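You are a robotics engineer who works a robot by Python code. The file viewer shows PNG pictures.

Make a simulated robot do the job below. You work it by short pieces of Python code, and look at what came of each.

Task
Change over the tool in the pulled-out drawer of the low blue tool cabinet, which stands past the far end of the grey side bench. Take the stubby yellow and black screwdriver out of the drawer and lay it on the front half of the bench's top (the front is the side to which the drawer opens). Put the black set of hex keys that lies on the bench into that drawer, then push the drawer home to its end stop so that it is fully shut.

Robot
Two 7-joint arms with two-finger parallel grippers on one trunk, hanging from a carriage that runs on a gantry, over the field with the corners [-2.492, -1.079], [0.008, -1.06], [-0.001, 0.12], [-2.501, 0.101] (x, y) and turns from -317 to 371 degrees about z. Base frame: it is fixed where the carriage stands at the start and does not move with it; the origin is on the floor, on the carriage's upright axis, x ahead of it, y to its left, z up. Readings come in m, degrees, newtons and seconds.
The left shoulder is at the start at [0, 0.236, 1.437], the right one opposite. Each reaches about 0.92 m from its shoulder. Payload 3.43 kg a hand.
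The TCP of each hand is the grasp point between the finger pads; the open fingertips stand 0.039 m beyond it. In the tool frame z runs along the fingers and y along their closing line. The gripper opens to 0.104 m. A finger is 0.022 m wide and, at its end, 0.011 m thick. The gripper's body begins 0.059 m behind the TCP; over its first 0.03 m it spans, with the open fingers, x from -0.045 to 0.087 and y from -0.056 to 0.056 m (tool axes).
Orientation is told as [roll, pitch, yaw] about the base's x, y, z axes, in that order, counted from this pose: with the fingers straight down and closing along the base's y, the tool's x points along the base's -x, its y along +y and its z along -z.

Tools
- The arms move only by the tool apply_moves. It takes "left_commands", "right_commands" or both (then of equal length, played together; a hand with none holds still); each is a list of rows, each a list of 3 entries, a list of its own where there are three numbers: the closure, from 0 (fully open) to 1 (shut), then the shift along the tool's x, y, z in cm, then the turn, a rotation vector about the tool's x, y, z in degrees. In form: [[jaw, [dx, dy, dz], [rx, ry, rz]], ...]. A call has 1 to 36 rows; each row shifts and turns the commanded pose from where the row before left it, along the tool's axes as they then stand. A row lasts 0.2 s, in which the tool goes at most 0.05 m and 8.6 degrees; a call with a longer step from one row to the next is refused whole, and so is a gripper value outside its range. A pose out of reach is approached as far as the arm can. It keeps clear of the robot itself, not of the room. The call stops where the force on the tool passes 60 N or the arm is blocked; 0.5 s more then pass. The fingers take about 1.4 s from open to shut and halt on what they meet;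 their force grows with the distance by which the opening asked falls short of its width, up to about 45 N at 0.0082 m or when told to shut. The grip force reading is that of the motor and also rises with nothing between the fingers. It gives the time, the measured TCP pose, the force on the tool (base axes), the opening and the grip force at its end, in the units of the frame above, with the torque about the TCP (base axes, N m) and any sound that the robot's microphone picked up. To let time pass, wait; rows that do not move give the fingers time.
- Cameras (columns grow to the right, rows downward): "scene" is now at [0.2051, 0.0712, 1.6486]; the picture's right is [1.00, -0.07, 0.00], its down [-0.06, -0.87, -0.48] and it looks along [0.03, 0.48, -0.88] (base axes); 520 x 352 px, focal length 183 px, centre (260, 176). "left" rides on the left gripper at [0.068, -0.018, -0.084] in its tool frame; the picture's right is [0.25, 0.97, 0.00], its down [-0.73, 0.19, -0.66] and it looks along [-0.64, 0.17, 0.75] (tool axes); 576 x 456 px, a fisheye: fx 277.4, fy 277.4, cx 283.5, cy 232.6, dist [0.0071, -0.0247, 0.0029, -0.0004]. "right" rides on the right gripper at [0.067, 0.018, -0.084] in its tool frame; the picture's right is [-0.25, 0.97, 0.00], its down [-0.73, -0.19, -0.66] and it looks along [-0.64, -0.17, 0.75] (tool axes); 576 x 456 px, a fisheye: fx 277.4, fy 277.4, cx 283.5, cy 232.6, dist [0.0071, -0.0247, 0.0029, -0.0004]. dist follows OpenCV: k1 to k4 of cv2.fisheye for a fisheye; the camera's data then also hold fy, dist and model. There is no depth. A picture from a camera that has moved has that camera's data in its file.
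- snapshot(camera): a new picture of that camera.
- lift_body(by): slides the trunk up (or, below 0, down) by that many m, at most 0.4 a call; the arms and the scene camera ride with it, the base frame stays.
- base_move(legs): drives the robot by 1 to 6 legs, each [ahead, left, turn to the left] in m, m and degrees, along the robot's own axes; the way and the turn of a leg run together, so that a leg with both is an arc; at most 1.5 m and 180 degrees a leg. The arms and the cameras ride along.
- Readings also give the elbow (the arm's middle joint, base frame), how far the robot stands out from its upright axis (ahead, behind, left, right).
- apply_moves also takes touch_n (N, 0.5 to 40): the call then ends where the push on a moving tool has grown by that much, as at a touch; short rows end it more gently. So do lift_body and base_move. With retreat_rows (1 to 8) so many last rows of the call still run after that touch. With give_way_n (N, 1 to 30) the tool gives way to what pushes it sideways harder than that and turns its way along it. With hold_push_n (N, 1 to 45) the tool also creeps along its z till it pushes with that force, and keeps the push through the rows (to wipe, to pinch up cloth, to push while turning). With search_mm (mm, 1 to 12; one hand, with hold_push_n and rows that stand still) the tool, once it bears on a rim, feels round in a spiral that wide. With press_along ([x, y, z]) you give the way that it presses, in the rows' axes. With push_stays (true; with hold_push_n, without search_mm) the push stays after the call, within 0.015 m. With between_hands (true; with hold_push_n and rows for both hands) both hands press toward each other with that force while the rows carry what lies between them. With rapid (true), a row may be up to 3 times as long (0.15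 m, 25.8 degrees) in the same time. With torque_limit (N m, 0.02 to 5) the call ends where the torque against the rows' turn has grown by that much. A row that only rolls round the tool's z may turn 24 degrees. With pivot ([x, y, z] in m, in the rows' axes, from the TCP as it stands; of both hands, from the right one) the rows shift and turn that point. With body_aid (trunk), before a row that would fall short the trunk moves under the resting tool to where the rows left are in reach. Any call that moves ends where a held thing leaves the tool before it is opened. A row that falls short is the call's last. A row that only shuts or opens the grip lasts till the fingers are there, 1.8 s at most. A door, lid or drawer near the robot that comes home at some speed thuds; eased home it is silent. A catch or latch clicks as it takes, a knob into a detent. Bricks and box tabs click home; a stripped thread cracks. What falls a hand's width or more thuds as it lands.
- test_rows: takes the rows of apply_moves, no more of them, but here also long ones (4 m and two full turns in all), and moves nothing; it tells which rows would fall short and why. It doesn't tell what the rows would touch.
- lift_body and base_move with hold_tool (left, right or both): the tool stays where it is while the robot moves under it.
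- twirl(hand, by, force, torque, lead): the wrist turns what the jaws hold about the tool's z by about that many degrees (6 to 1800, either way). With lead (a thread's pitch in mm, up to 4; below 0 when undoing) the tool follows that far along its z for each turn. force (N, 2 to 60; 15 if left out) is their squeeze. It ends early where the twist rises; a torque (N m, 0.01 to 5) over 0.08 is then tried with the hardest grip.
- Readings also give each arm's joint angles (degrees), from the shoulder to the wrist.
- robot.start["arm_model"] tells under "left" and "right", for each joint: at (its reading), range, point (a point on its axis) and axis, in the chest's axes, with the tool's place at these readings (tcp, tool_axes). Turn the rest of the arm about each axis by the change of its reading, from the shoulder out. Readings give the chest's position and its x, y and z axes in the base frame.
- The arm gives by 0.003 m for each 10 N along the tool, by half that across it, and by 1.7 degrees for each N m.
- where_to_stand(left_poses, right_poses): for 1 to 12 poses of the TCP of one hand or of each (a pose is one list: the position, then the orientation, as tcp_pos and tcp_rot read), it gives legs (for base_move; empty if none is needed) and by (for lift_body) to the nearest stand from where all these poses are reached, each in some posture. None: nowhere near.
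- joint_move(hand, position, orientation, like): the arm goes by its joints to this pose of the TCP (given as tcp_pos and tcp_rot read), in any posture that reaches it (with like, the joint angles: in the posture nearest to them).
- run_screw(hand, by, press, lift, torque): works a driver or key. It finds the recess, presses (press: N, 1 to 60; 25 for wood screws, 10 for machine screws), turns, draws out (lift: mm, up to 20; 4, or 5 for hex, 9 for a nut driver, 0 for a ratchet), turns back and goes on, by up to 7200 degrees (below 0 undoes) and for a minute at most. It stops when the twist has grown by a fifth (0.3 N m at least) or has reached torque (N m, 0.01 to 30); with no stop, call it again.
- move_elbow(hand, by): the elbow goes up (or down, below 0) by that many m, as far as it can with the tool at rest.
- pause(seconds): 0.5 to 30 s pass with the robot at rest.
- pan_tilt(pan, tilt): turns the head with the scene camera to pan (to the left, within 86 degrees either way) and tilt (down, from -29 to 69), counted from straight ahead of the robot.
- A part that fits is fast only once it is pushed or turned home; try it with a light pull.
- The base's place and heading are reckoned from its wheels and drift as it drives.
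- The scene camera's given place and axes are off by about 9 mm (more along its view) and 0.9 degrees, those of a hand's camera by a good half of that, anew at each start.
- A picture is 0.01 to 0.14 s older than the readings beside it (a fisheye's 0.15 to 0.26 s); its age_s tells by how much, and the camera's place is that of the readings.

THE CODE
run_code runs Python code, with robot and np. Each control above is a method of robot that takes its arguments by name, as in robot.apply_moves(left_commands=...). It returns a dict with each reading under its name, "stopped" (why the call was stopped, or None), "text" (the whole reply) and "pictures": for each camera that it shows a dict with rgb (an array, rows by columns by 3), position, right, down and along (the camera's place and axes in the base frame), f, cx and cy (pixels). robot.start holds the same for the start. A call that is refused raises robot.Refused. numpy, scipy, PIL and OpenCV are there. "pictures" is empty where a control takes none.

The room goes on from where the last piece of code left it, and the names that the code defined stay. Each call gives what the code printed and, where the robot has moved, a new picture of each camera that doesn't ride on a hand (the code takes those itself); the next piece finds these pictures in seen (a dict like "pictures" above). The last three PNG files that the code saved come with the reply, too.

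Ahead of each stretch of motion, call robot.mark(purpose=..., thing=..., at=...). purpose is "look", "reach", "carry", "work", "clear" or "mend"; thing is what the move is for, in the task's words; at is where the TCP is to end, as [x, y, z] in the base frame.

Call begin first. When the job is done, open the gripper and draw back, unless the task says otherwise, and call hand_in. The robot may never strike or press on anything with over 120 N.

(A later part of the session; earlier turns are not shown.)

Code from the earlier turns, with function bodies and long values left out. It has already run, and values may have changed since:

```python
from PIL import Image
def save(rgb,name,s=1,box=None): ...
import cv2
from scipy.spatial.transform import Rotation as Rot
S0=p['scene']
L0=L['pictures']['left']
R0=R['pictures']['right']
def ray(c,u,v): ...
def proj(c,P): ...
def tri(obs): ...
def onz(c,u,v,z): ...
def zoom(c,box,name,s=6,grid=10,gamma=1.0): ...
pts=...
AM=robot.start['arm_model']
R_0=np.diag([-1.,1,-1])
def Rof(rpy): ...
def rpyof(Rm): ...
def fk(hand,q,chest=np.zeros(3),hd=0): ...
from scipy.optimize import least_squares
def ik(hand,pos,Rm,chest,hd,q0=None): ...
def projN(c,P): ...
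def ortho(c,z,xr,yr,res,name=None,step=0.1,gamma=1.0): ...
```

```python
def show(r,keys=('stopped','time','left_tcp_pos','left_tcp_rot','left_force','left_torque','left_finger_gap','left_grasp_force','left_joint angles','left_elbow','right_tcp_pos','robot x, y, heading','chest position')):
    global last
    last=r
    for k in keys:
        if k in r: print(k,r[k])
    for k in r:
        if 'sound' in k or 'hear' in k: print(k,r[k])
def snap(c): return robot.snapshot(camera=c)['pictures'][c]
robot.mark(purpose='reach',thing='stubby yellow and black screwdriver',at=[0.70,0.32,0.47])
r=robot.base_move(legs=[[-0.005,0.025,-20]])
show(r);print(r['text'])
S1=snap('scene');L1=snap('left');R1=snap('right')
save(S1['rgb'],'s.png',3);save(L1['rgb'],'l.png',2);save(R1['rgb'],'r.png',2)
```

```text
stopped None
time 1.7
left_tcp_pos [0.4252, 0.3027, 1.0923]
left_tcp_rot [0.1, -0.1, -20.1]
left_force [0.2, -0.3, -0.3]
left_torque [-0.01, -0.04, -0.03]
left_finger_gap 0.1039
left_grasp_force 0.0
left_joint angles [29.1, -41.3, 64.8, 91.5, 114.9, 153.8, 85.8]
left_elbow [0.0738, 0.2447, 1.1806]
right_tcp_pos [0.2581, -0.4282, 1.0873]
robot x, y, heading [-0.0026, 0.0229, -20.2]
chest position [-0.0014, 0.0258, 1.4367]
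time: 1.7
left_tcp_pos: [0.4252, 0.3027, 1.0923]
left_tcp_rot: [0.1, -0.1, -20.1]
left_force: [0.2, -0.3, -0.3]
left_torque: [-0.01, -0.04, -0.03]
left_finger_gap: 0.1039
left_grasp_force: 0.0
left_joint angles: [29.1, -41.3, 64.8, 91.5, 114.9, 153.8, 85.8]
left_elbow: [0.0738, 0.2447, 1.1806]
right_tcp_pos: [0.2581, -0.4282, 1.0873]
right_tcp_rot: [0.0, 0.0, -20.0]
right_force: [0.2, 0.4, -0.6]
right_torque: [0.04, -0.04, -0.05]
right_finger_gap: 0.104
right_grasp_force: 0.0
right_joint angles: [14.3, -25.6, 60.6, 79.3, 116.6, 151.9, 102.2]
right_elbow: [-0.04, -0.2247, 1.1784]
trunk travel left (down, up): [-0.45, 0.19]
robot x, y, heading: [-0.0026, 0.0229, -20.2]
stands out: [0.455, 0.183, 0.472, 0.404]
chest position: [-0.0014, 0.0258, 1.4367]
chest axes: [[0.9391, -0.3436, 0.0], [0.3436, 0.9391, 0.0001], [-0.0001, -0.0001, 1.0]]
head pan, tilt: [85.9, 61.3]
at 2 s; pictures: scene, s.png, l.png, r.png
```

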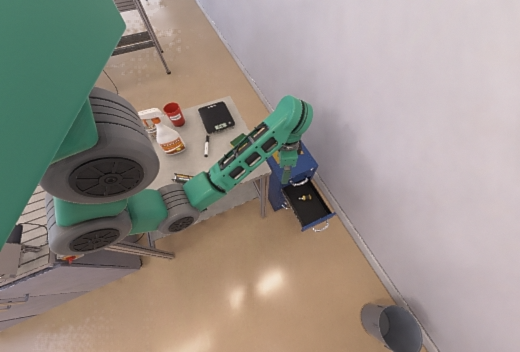

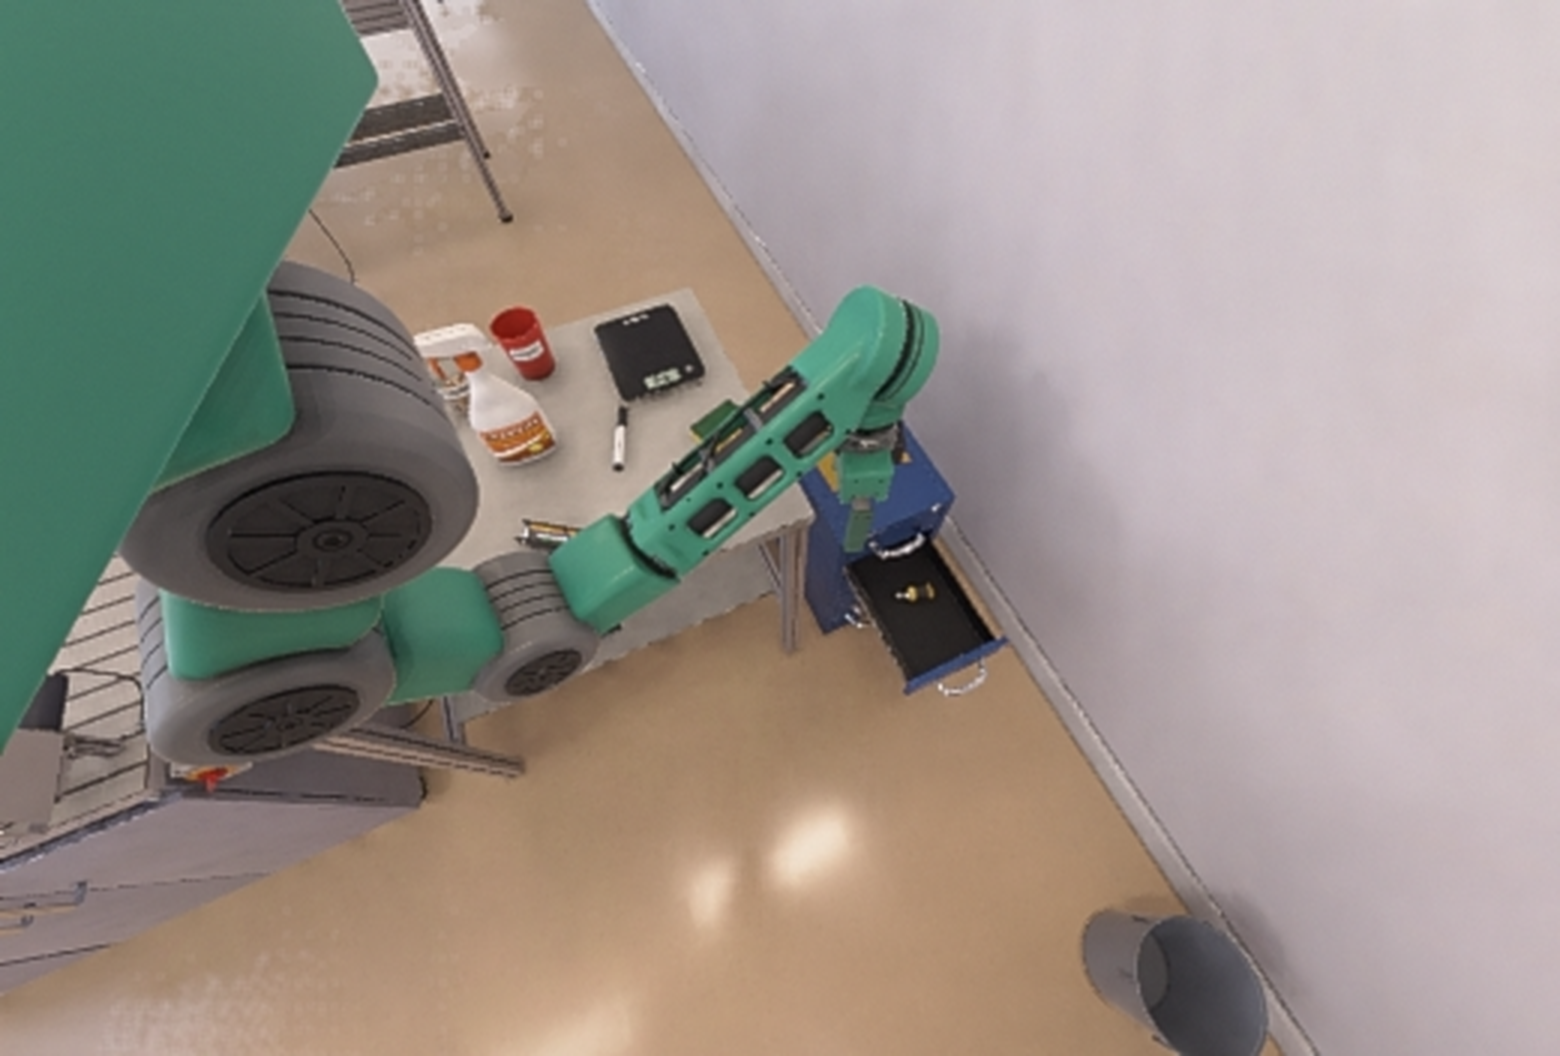

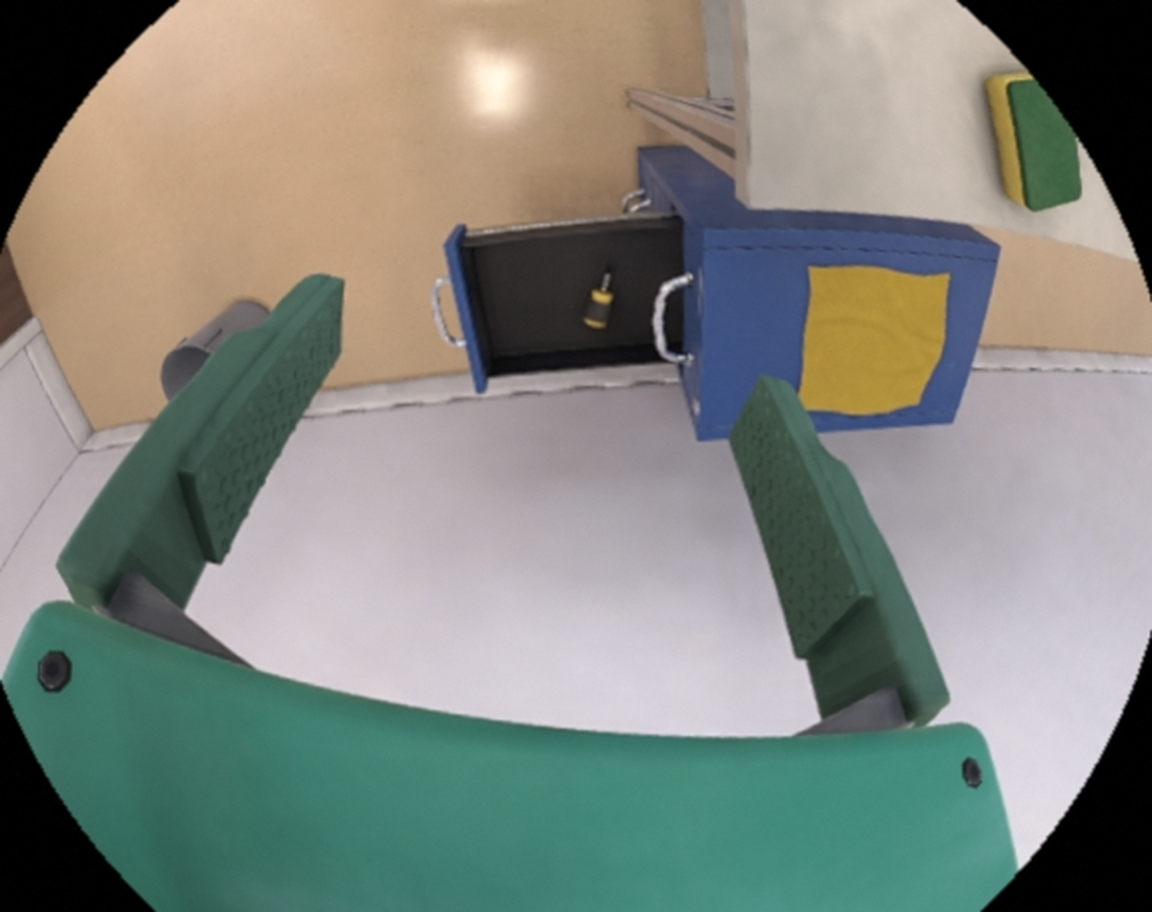

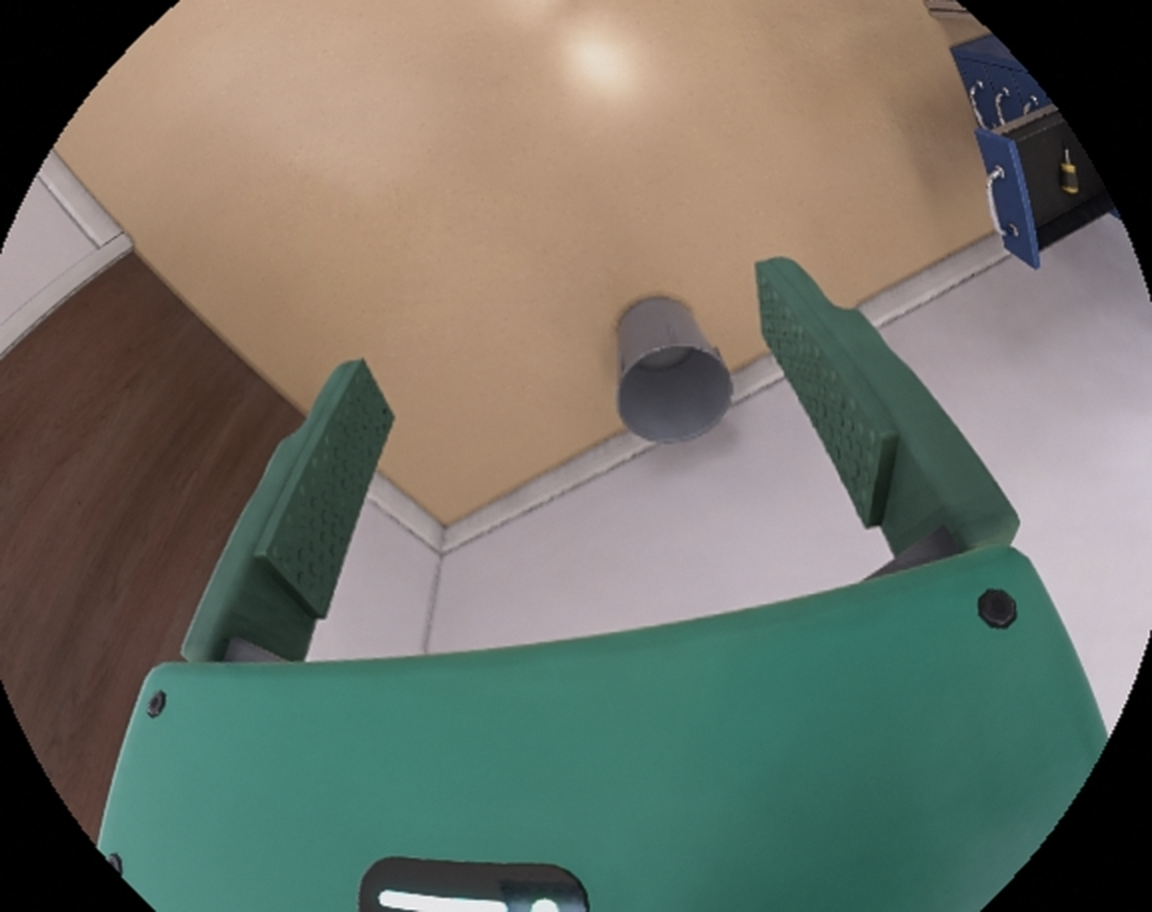

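```python
zoom(S1,(150,140,230,200),'a.png',12)
zoom(L1,(205,65,385,230),'b.png',6,gamma=0.7)
ortho(S1,0.865,(-0.3,0.6),(0.25,1.1),0.001,'c.png')
print(onz(S1,174,178,0.865),onz(S1,192,180,0.865))
```

```text
[0.0066 0.5741 0.865 ] [0.0836 0.5276 0.865 ]
at 2 s; pictures: a.png, b.png, c.png
```

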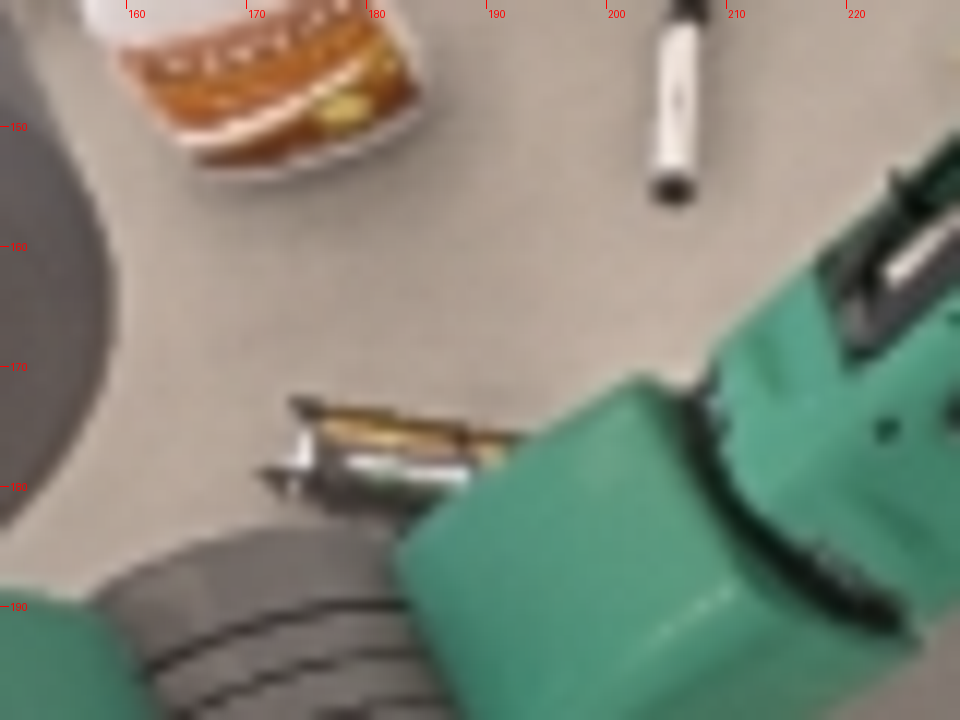

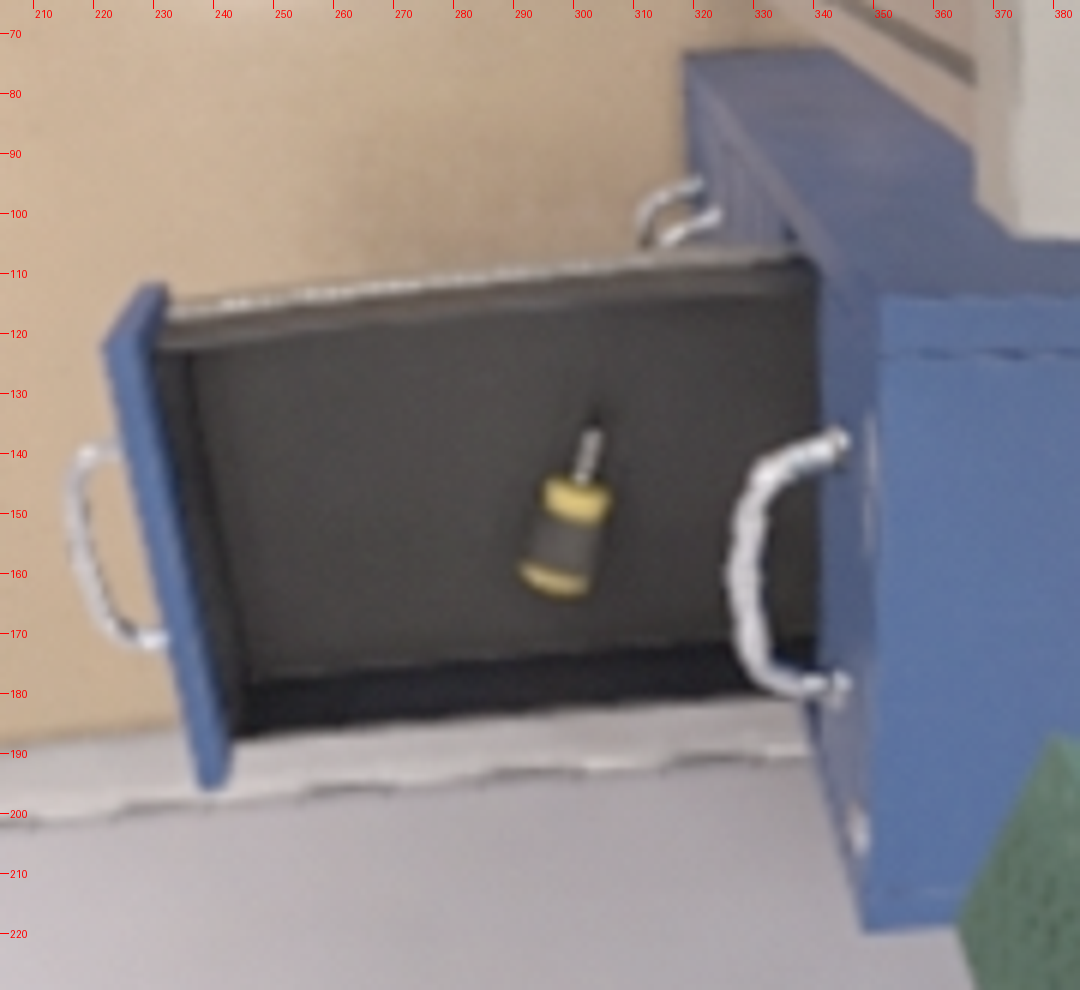

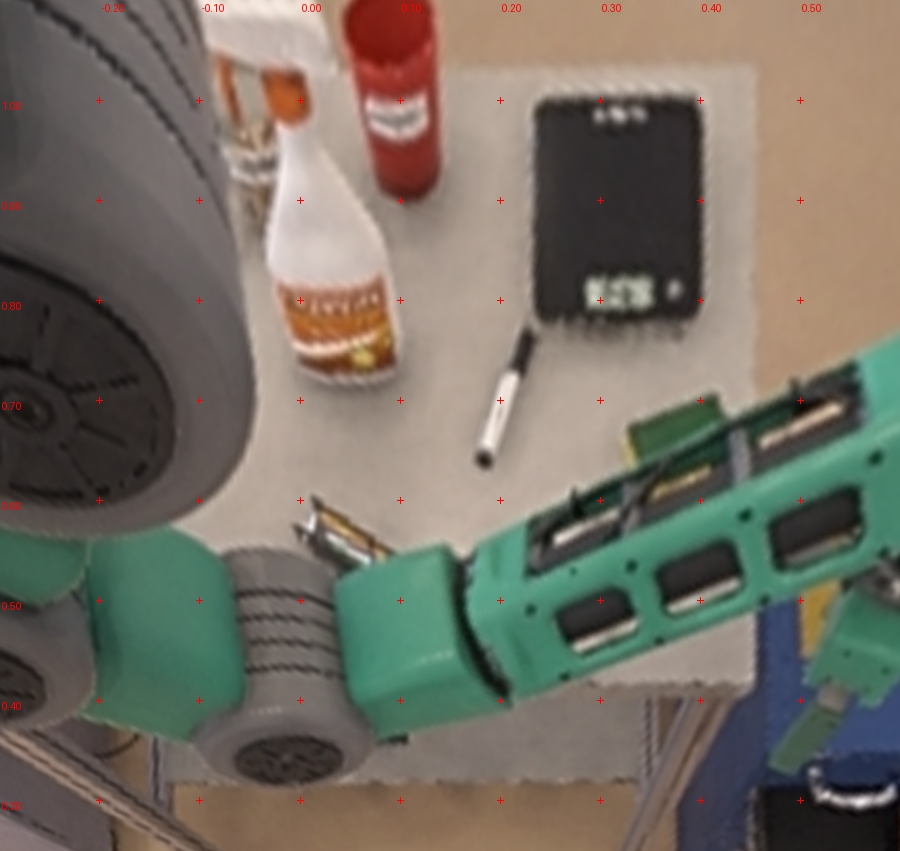

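```python
r=robot.base_move(legs=[[-0.031,0.036,-35]])
show(r)
L2=snap('left');S2=snap('scene');R2=snap('right')
if r['stopped'] is None and r['left_tcp_pos'][1]<0.15:
    r=robot.lift_body(by=-0.33);show(r)
L3=snap('left');S3=snap('scene');R3=snap('right')
save(L2['rgb'],'a.png',2);save(L3['rgb'],'l.png',2);save(S3['rgb'],'s.png',3)
```

```text
stopped None
time 4.0
left_tcp_pos [0.5047, 0.0552, 1.094]
left_tcp_rot [0.1, 0.1, -54.8]
left_force [-0.4, 0.3, 0.3]
left_torque [0.0, 0.0, 0.01]
left_finger_gap 0.1039
left_grasp_force 0.0
left_joint angles [29.2, -41.2, 64.7, 91.5, 114.9, 153.8, 85.8]
left_elbow [0.1851, 0.2079, 1.1803]
right_tcp_pos [-0.0506, -0.4487, 1.0858]
robot x, y, heading [0.002, 0.0739, -55.0]
chest position [-0.0032, 0.0723, 1.4363]
stopped None
time 8.6
left_tcp_pos [0.5036, 0.0558, 0.7621]
left_tcp_rot [0.0, 0.0, -55.0]
left_force [0.9, 0.2, 0.6]
left_torque [0.0, 0.02, 0.03]
left_finger_gap 0.1039
left_grasp_force 0.0
left_joint angles [29.2, -40.2, 62.8, 92.5, 114.6, 154.3, 85.4]
left_elbow [0.1833, 0.2115, 0.8518]
right_tcp_pos [-0.0505, -0.4477, 0.7565]
robot x, y, heading [0.002, 0.074, -55.0]
chest position [-0.0034, 0.0733, 1.1106]
at 9 s; pictures: scene, a.png, l.png, s.png
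```

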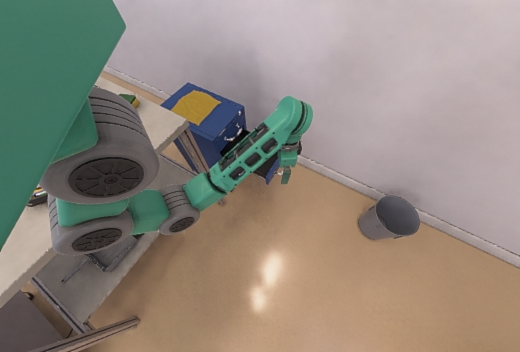

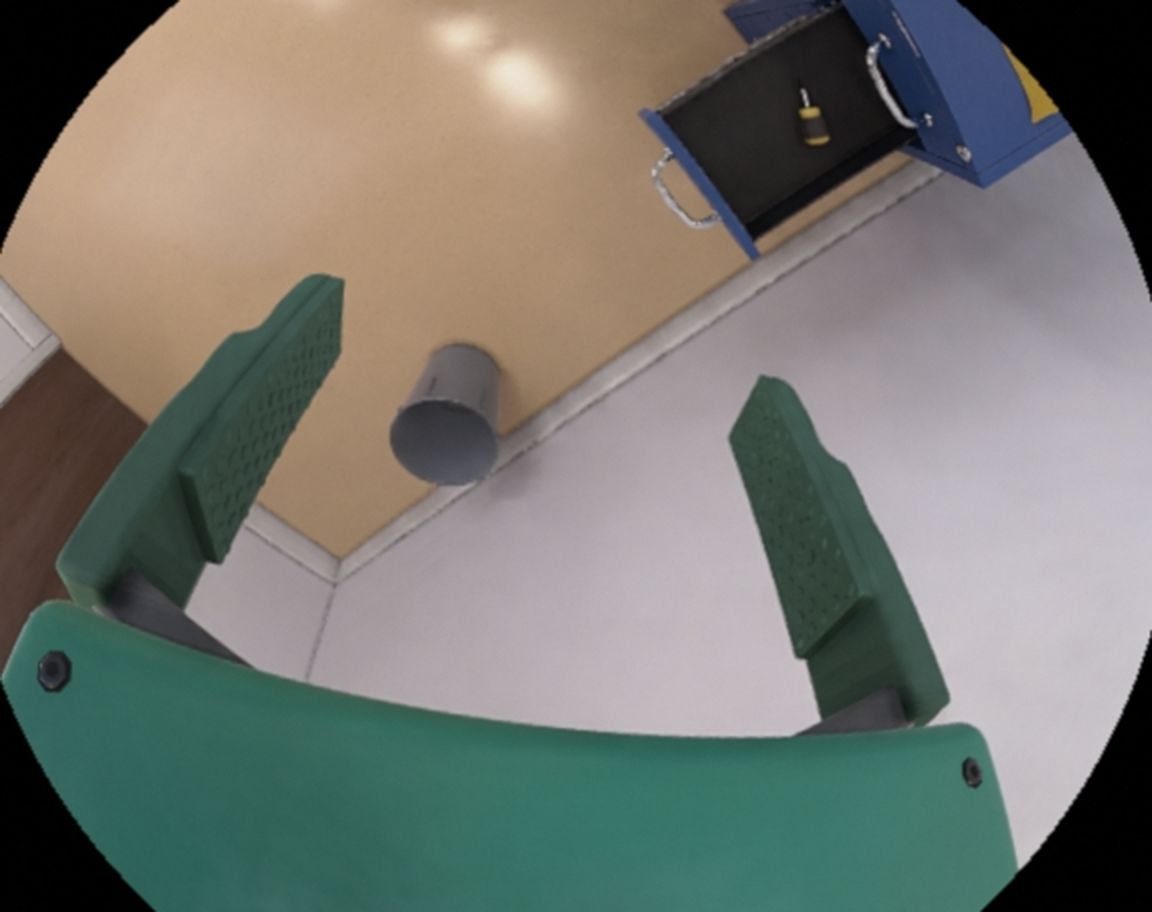

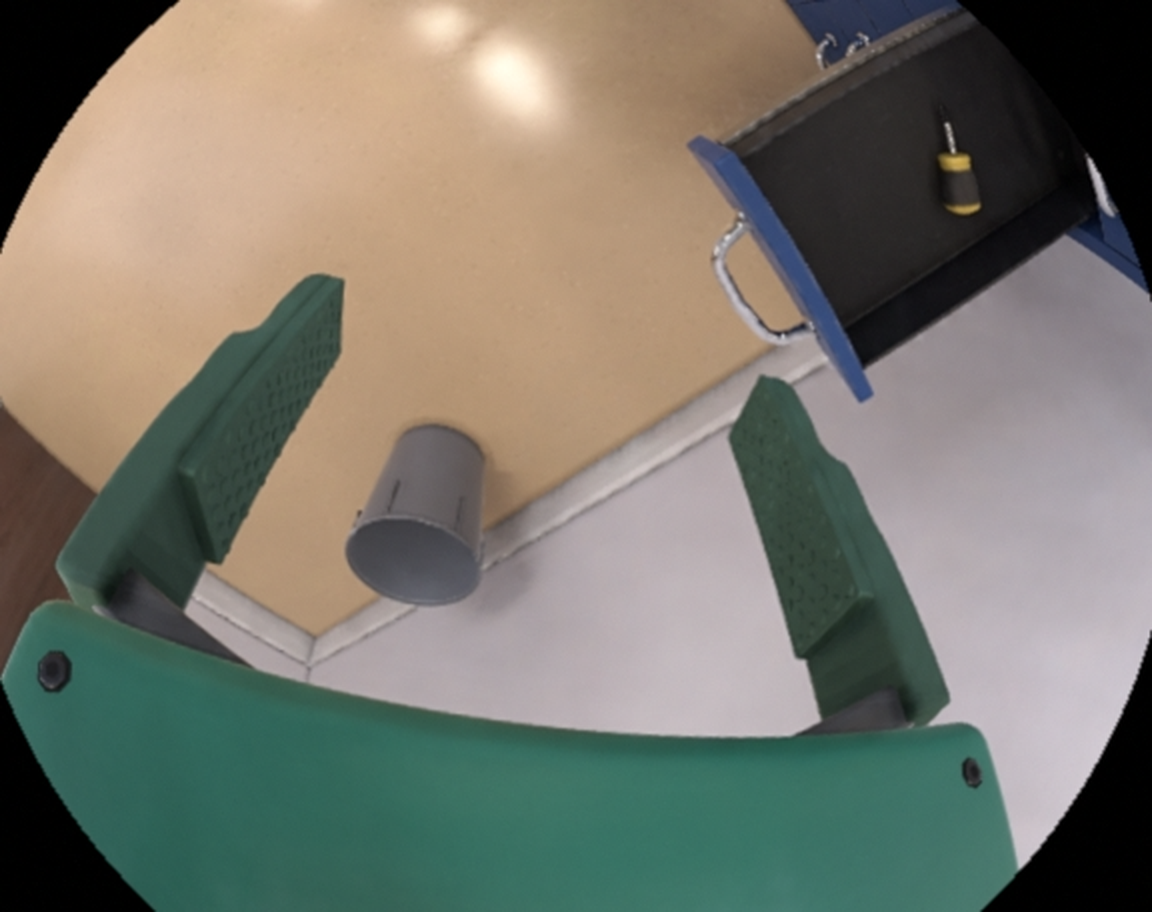

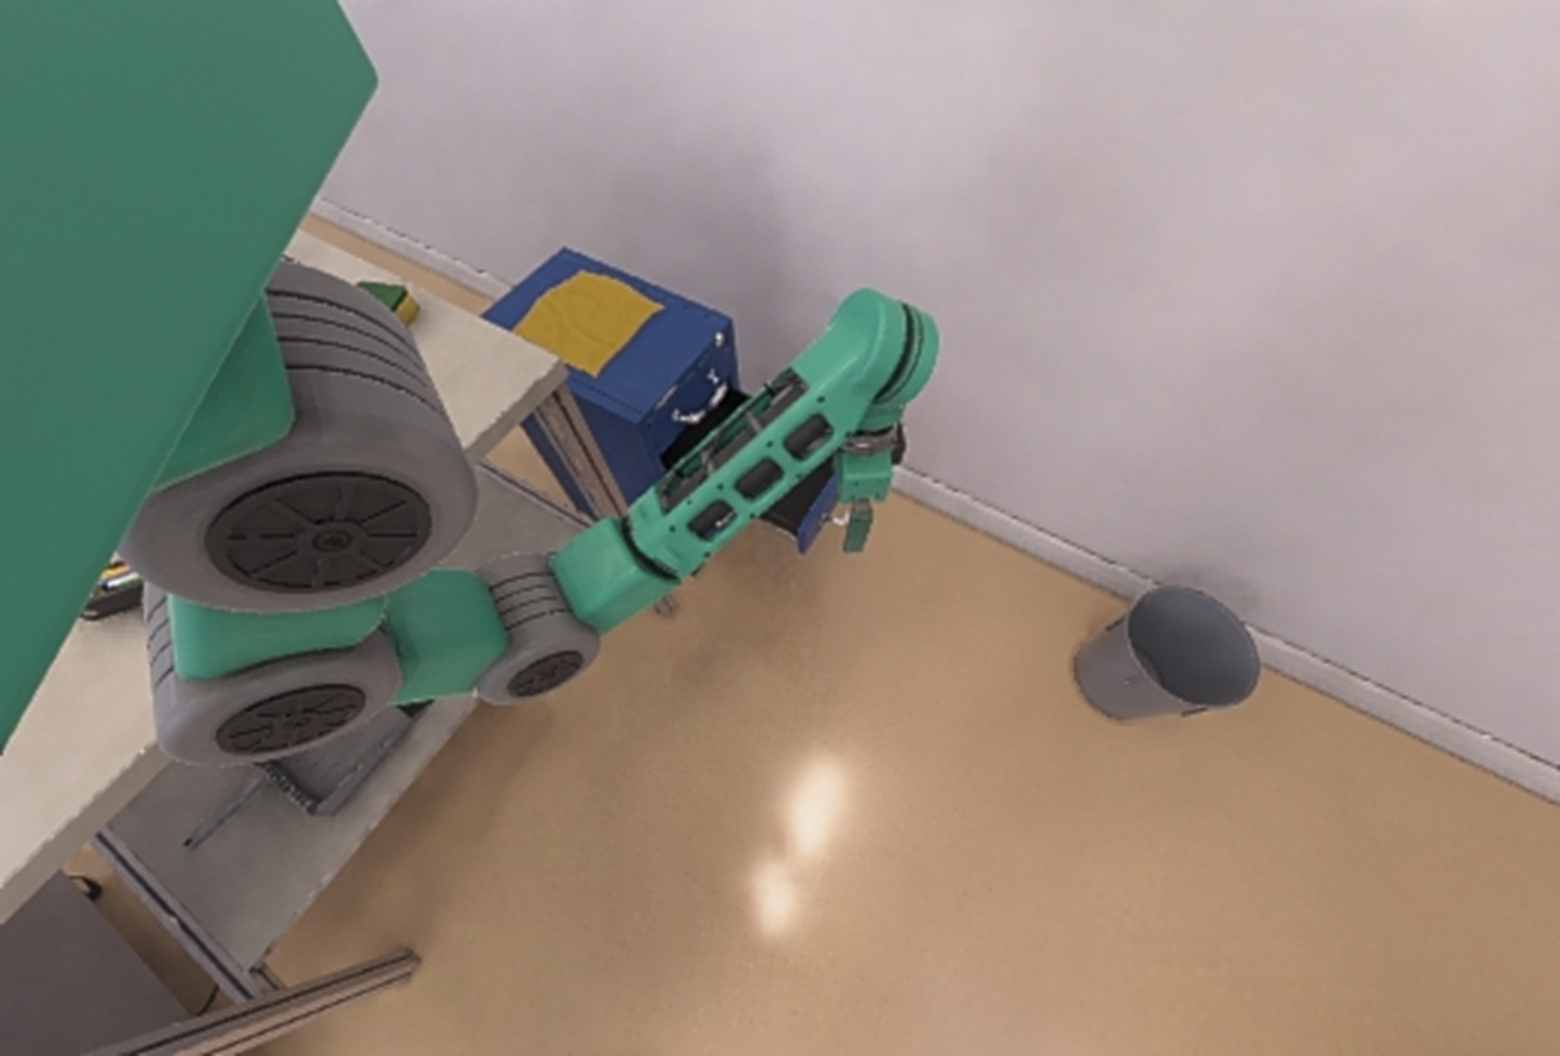

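```python
zoom(L2,(310,0,520,140),'a.png',6,gamma=0.7)
zoom(L3,(335,0,576,210),'b.png',5,gamma=0.7)
zoom(S3,(10,170,70,220),'c.png',14,gamma=0.8)
```

```text
at 9 s; pictures: a.png, b.png, c.png
```

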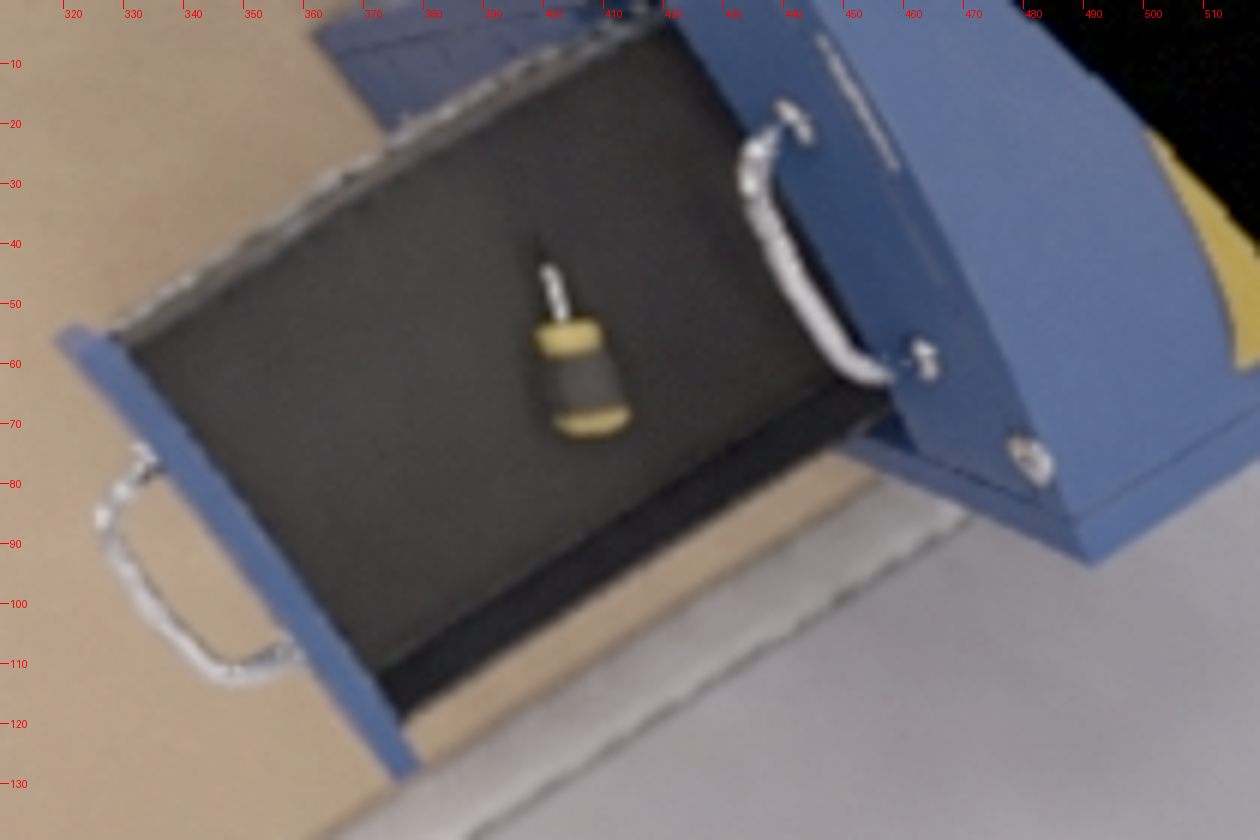

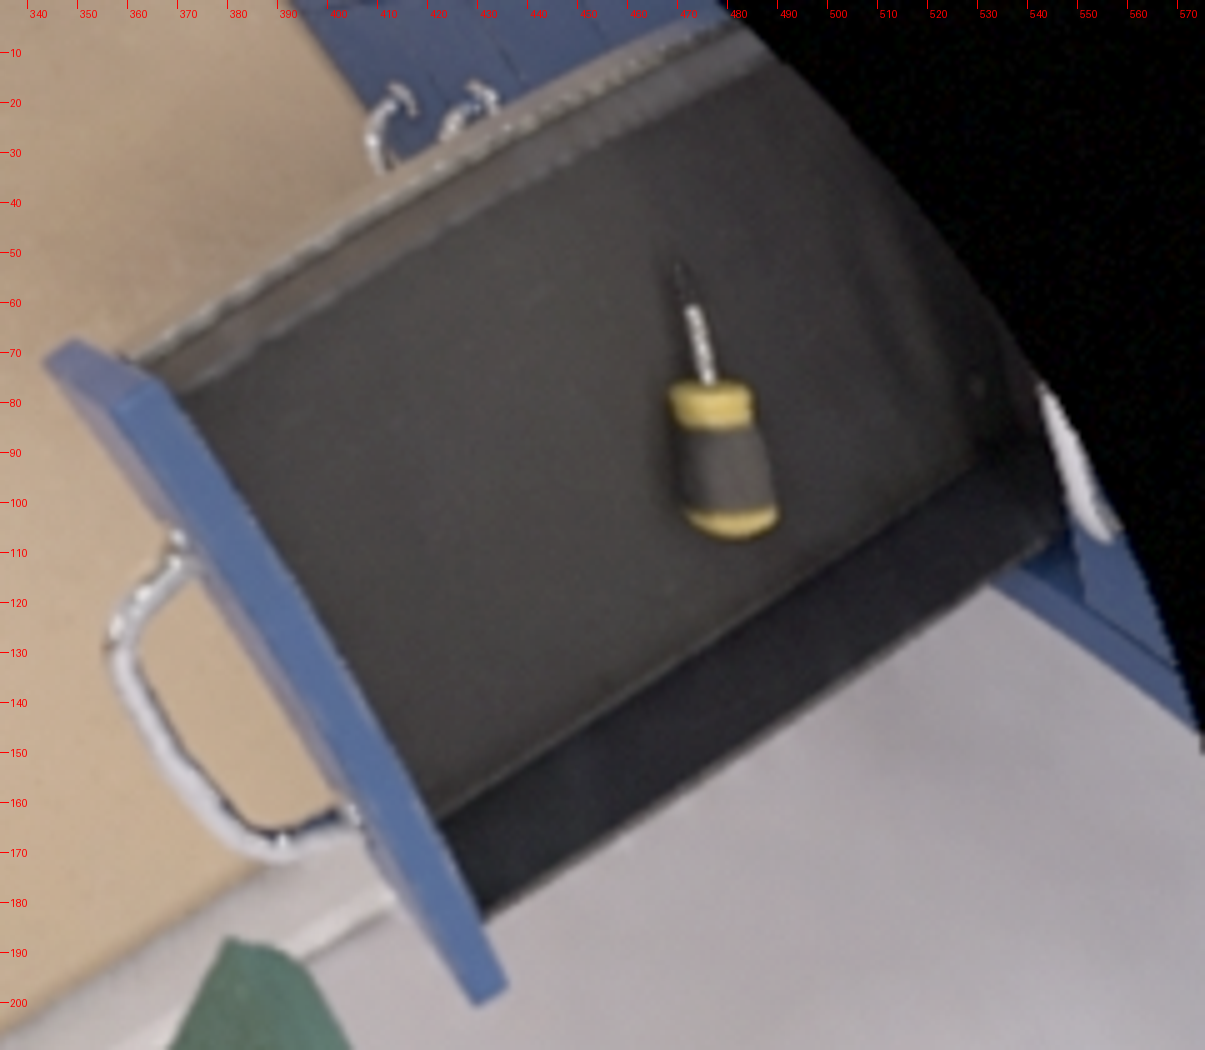

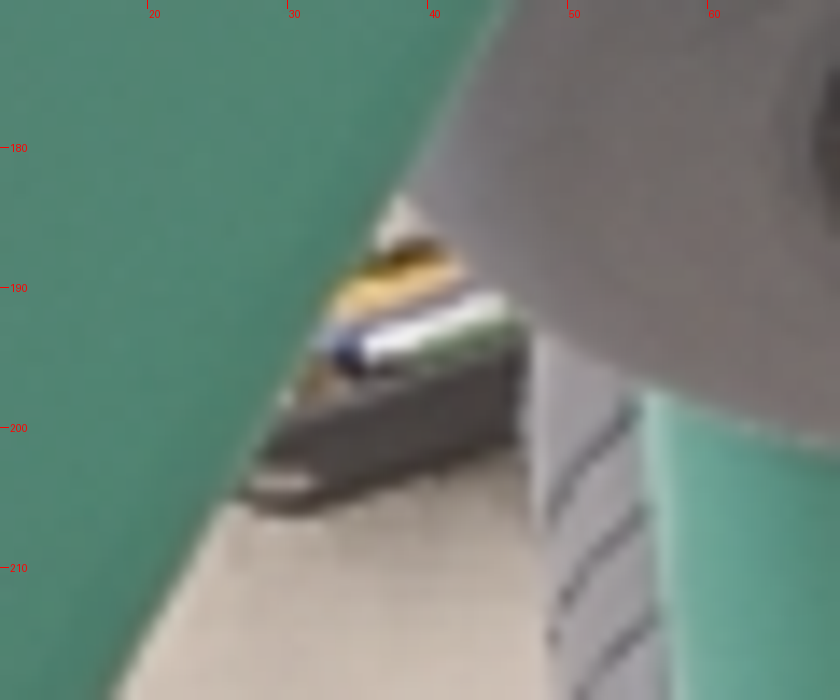

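```python
V={'L0':L0,'L1':L1,'L2':L2,'L3':L3}
OBS={'sdF':{'L0':(227.1,175.7),'L1':(300.8,147.5),'L2':(404.5,55.7),'L3':(476.9,80.1)},
'sdB':{'L0':(220.5,186.9),'L1':(296.7,161.2),'L2':(408.2,69.7),'L3':(481.5,103.7)},
'sdT':{'L0':(232.1,166.5),'L1':(303.2,136.2),'L2':(400.8,43.8),'L3':(472.9,61.1)},
'cabTFR':{'L0':(248.1,253.7),'L1':(348.7,219.8),'L2':(491.2,93.8)},
'drTR':{'L0':(161.1,203.3),'L1':(237.8,196.2),'L2':(375.8,129.5),'L3':(429.9,200.3)},
'drTL':{'L1':(221.7,122.2),'L2':(322,59.8),'L3':(357.5,81.9)},
'hL':{'L1':(344.2,137.8),'L2':(441.7,19.7)},
'hR':{'L1':(344.5,178.7),'L2':(463.7,59.2)},
'bar':{'L1':(328.7,159.5),'L2':(441.2,44.5)},
'lock':{'L0':(250.5,238.9),'L1':(347.3,203.2),'L2':(481.3,76)},
'cabBFL':{'L1':(318.8,73.2),'L2':(361.7,5.2)},
'flo':{'L1':(245.5,178.2),'L2':(371.2,112.5)},
'bench':{'L0':(261.5,188.9),'L1':(373.2,103.8)},
'dhL':{'L2':(333.7,75.5),'L3':(370.7,108.5)},
'dhR':{'L1':(230.5,170.8),'L2':(358.5,107.7),'L3':(405,162.3)},
}
def corr(c,m,b=None):
    A=np.array([c['right'],c['down'],c['along']]).T
    U,_,Wt=np.linalg.svd(A);A=U@Wt
    d=dict(c);d['position']=np.array(c['position'])+A@m[:3];A=A@Rot.from_rotvec(m[3:6]).as_matrix()
    if b is not None:
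        d['position']=d['position']+b[:3];A=Rot.from_rotvec(b[3:6]).as_matrix()@A
    d['right'],d['down'],d['along']=A.T
    return d
def ba(V,OBS,ref,sb=0.003,known={},near=()):
    names=list(OBS);vs=list(V)
    X0=np.array([tri([(V[v],*uv) for v,uv in OBS[n].items()])[0] for n in names])
    def un(x): return x[:6],x[6:6+6*len(vs)].reshape(-1,6),x[6+6*len(vs):].reshape(-1,3)
    def f(x):
        m,B,X=un(x);C={v:corr(V[v],m,B[i]) for i,v in enumerate(vs)};res=[]
        for n,P in zip(names,X):
            for v,uv in OBS[n].items(): res+=list((proj(C[v],P)-uv)/0.8)
            if n in known: res.append((P[2]-known[n])/0.002)
        res+=list(m[:3]/0.003)+list(m[3:]/0.007)
        for i,v in enumerate(vs):
            s=0.0005 if (v==ref or v in near) else sb
            res+=list(B[i]/np.array([s,s,0.0005,0.0015,0.0015,0.0015 if s<0.001 else 0.004]))
        return np.array(res)
    r=least_squares(f,np.r_[np.zeros(6+6*len(vs)),X0.ravel()],loss='soft_l1',x_scale=0.01)
    m,B,X=un(r.x)
    return m,{v:corr(V[v],m,B[i]) for i,v in enumerate(vs)},dict(zip(names,X)),np.sqrt(np.mean(r.fun**2))
mL,C,X,e=ba(V,OBS,'L3',known={'cabBFL':0},near=('L2',))
print(mL.round(4),e)
for n in X: print(n,X[n].round(4),tri([(V[v],*uv) for v,uv in OBS[n].items()]))
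ortho(C['L3'],X['sdF'][2]-0.005,(0.5,0.85),(0.08,0.48),0.0004,'a.png',0.05,0.7)
```

```text
[0.0016 0.0016 0.0011 0.0058 0.0013 0.0001] 0.4593114894071562
sdF [0.6783 0.3311 0.4347] (array([0.6784, 0.3268, 0.4392]), [0.0023, 0.0018, 0.0006, 0.004])
sdB [0.7158 0.3163 0.4448] (array([0.7159, 0.3122, 0.4491]), [0.0032, 0.0024, 0.0019, 0.004])
sdT [0.6451 0.3409 0.4327] (array([0.6451, 0.3365, 0.4372]), [0.0017, 0.0012, 0.0005, 0.0033])
cabTFR [0.8074 0.4394 0.6202] (array([0.8056, 0.4341, 0.6261]), [0.0004, 0.0012, 0.0009])
drTR [0.7856 0.1372 0.4992] (array([0.7858, 0.1342, 0.5022]), [0.0011, 0.0025, 0.0006, 0.003])
drTL [0.5565 0.1348 0.494 ] (array([0.5564, 0.1316, 0.4993]), [0.003, 0.0019, 0.0037])
hL [0.612  0.4366 0.5483] (array([0.612 , 0.4314, 0.5529]), [0.0011, 0.0011])
hR [0.7253 0.4385 0.5514] (array([0.7245, 0.433 , 0.557 ]), [0.0001, 0.0001])
bar [0.6638 0.396  0.5552] (array([0.6634, 0.3908, 0.5606]), [0.0007, 0.0007])
lock [0.7596 0.436  0.6098] (array([0.7587, 0.4309, 0.6151]), [0.001, 0.0024, 0.0015])
cabBFL [ 5.29e-01  4.40e-01 -1.00e-04] (array([ 0.535 ,  0.4365, -0.0105]), [0.0011, 0.0011])
flo [0.7634 0.1573 0.4364] (array([0.7626, 0.1536, 0.4443]), [0.0003, 0.0003])
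bench [0.4457 0.4151 0.8437] (array([0.4461, 0.4111, 0.8452]), [0.0006, 0.0006])
dhL [0.6142 0.1329 0.4502] (array([0.6184, 0.1313, 0.4366]), [0.0009, 0.0009])
dhR [0.7149 0.1318 0.4711] (array([0.7103, 0.1278, 0.4838]), [0.0044, 0.0047, 0.0058])
at 9 s; pictures: a.png
```

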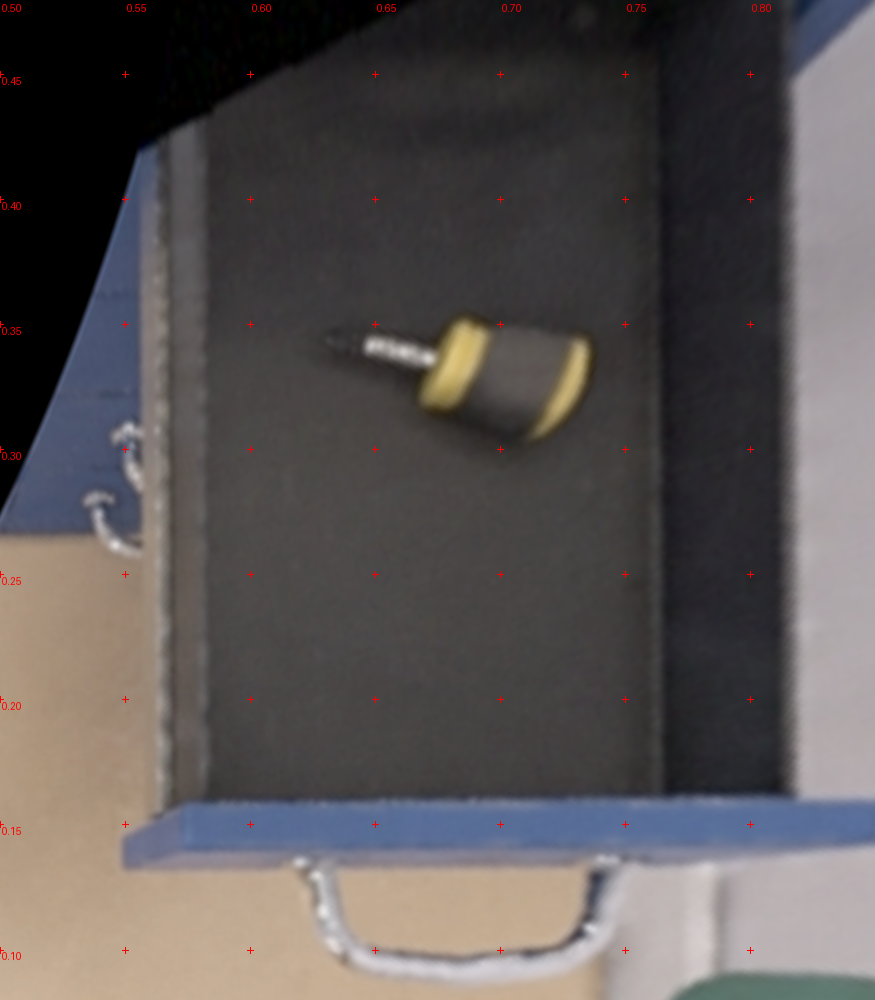

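```python
from scipy.spatial.transform import Slerp
def cur(): return np.array(last['left_tcp_pos']),Rof(last['left_tcp_rot'])
def rows_from(poses,jaws,start=None):
    p0,Rm=cur() if start is None else start
    rows=[]
    for (p1,R1),j in zip(poses,jaws):
        d=Rm.T@(p1-p0)*100;rv=Rot.from_matrix(Rm.T@R1).as_rotvec(degrees=True)
        rows.append([float(j),[round(float(a),4) for a in d],[round(float(a),4) for a in rv]]);p0,Rm=p1,R1
    return rows
def bez(P,t):
    P=[np.array(a,float) for a in P]
    while len(P)>1: P=[a*(1-t)+b*t for a,b in zip(P[:-1],P[1:])]
    return P[0]
def curve(ctrl,R1,j0,j1,v=0.04,w=7.0,start=None,rot_span=(0,1),jaw_span=(0,0.7),nmin=3):
    p0,R0_=cur() if start is None else start
    P=[p0]+list(ctrl);ts=np.linspace(0,1,300);pp=np.array([bez(P,t) for t in ts])
    s=np.r_[0,np.cumsum(np.linalg.norm(np.diff(pp,axis=0),axis=1))]
    sl=Slerp([0,1],Rot.from_matrix([R0_,R1]))
    for n in range(nmin,37):
        u=np.arange(1,n+1)/n;u=0.45*u+0.55*(u*u*(3-2*u))
        poses=[(np.array([np.interp(a*s[-1],s,pp[:,k]) for k in range(3)]),sl(float(np.clip((a-rot_span[0])/(rot_span[1]-rot_span[0]),0,1))).as_matrix()) for a in u]
        jaws=[j0+(j1-j0)*np.clip((a-jaw_span[0])/(jaw_span[1]-jaw_span[0]),0,1) for a in u]
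        rows=rows_from(poses,jaws,(p0,R0_))
        if max(np.linalg.norm(r[1]) for r in rows)<=v*100 and max(np.linalg.norm(r[2]) for r in rows)<=w: break
    return rows,poses
Rg=Rof([12,0,-17]);print(Rg[:,2])
sdC=np.array([0.696,0.323,0.433])
pg=sdC-Rg[:,2]*0.032
hover=pg-Rg[:,2]*0.085
print(pg,hover)
rows,poses=curve([[0.62,0.20,0.74],hover-Rg[:,2]*0.08,hover],Rg,0,0.38)
print(len(rows),robot.test_rows(left_commands=rows)['text'])
ch=np.array(last['chest position']);q=last['left_joint angles']
for p_,R_ in poses+[(pg,Rg)]:
    q,e=ik('left',p_,R_,ch,-55,q);print(p_.round(3),q,e,fk('left',q,ch,-55)[0][[2,3,5]].round(2).tolist())
```

```text
[ 0.0607875   0.19882694 -0.9781476 ]
[0.6940548  0.31663754 0.46430072] [0.68888786 0.29973725 0.54744327]
13 every row is in reach
[0.514 0.069 0.76 ] [ 31.4 -39.   61.8  92.1 115.1 152.9  85.7] 0.0 [[0.1, 0.25, 0.98], [0.19, 0.21, 0.85], [0.51, 0.07, 0.97]]
[0.529 0.088 0.756] [ 34.6 -37.3  60.8  91.  115.6 151.4  85.8] 0.0 [[0.1, 0.24, 0.98], [0.19, 0.21, 0.85], [0.53, 0.08, 0.97]]
[0.547 0.11  0.749] [ 38.3 -34.8  59.   89.5 116.7 149.1  86.5] 0.0 [[0.1, 0.24, 0.98], [0.2, 0.21, 0.85], [0.54, 0.1, 0.96]]
[0.567 0.135 0.739] [ 42.2 -31.4  56.5  87.6 118.3 145.8  88.1] 0.0 [[0.11, 0.23, 0.97], [0.21, 0.2, 0.84], [0.56, 0.12, 0.95]]
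[0.588 0.161 0.725] [ 46.  -27.3  53.3  85.3 120.6 141.5  90.8] 0.0 [[0.12, 0.22, 0.97], [0.22, 0.2, 0.84], [0.58, 0.15, 0.94]]
[0.609 0.188 0.708] [ 49.6 -22.9  49.5  82.5 123.4 136.3  94.6] 0.0 [[0.13, 0.21, 0.96], [0.23, 0.2, 0.83], [0.6, 0.17, 0.92]]
[0.629 0.214 0.687] [ 52.7 -18.2  45.4  79.2 126.5 130.4  99.2] 0.0 [[0.14, 0.21, 0.96], [0.25, 0.21, 0.83], [0.62, 0.19, 0.9]]
[0.647 0.238 0.663] [ 55.3 -13.6  41.2  75.5 129.5 124.  104.5] 0.0 [[0.15, 0.21, 0.95], [0.26, 0.21, 0.83], [0.64, 0.21, 0.88]]
[0.662 0.258 0.638] [ 57.3  -9.3  37.1  71.5 132.3 117.6 110. ] 0.0 [[0.16, 0.21, 0.95], [0.27, 0.21, 0.83], [0.65, 0.23, 0.85]]
[0.674 0.275 0.611] [ 58.8  -5.3  33.2  67.6 134.7 111.4 115.6] 0.0 [[0.17, 0.21, 0.95], [0.28, 0.21, 0.82], [0.66, 0.24, 0.82]]
[0.682 0.287 0.586] [ 59.9  -1.8  29.6  63.9 136.7 105.7 120.8] 0.0 [[0.18, 0.21, 0.95], [0.29, 0.22, 0.82], [0.67, 0.25, 0.8]]
[0.687 0.295 0.564] [ 60.4   1.   26.6  60.7 138.2 101.  125.4] 0.0 [[0.19, 0.21, 0.95], [0.3, 0.22, 0.82], [0.67, 0.25, 0.77]]
[0.689 0.3   0.547] [ 60.7   2.9  24.4  58.5 139.1  97.5 128.9] 0.0 [[0.2, 0.21, 0.95], [0.3, 0.22, 0.82], [0.68, 0.26, 0.76]]
[0.694 0.317 0.464] [ 62.6  15.   12.6  44.1 145.7  79.2 137.1] 0.0 [[0.23, 0.21, 0.95], [0.34, 0.23, 0.83], [0.68, 0.27, 0.67]]
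at 9 s; pictures: scene
```

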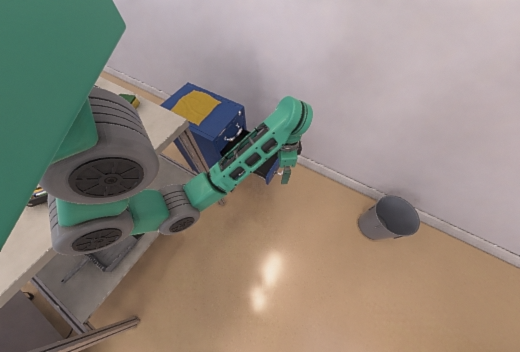

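```python
r=robot.apply_moves(left_commands=rows);show(r)
L4=snap('left');save(L4['rgb'],'l.png',2)
zoom(L4,(200,30,420,260),'a.png',5,gamma=0.7)
for n in ('sdF','sdB','sdT','bar','hL','hR'): print(n,proj(corr(L4,mL),X[n]).round(1))
```

```text
stopped None
time 11.7
left_tcp_pos [0.6905, 0.2994, 0.5479]
left_tcp_rot [12.1, 0.0, -17.0]
left_force [-0.3, 0.3, -0.6]
left_torque [-0.01, -0.03, 0.0]
left_finger_gap 0.0639
left_grasp_force 0.0
left_joint angles [60.7, 4.3, 21.1, 61.0, 138.7, 98.2, 128.5]
left_elbow [0.3035, 0.2199, 0.8186]
right_tcp_pos [-0.0505, -0.4479, 0.7566]
robot x, y, heading [0.002, 0.074, -55.0]
chest position [-0.0034, 0.0732, 1.1106]
sdF [292.1 101.6]
sdB [276.5 155.4]
sdT [304.3  56.3]
bar [493.1 159.9]
hL [546.3  69.5]
hR [491.  235.6]
at 12 s; pictures: scene, l.png, a.png
```

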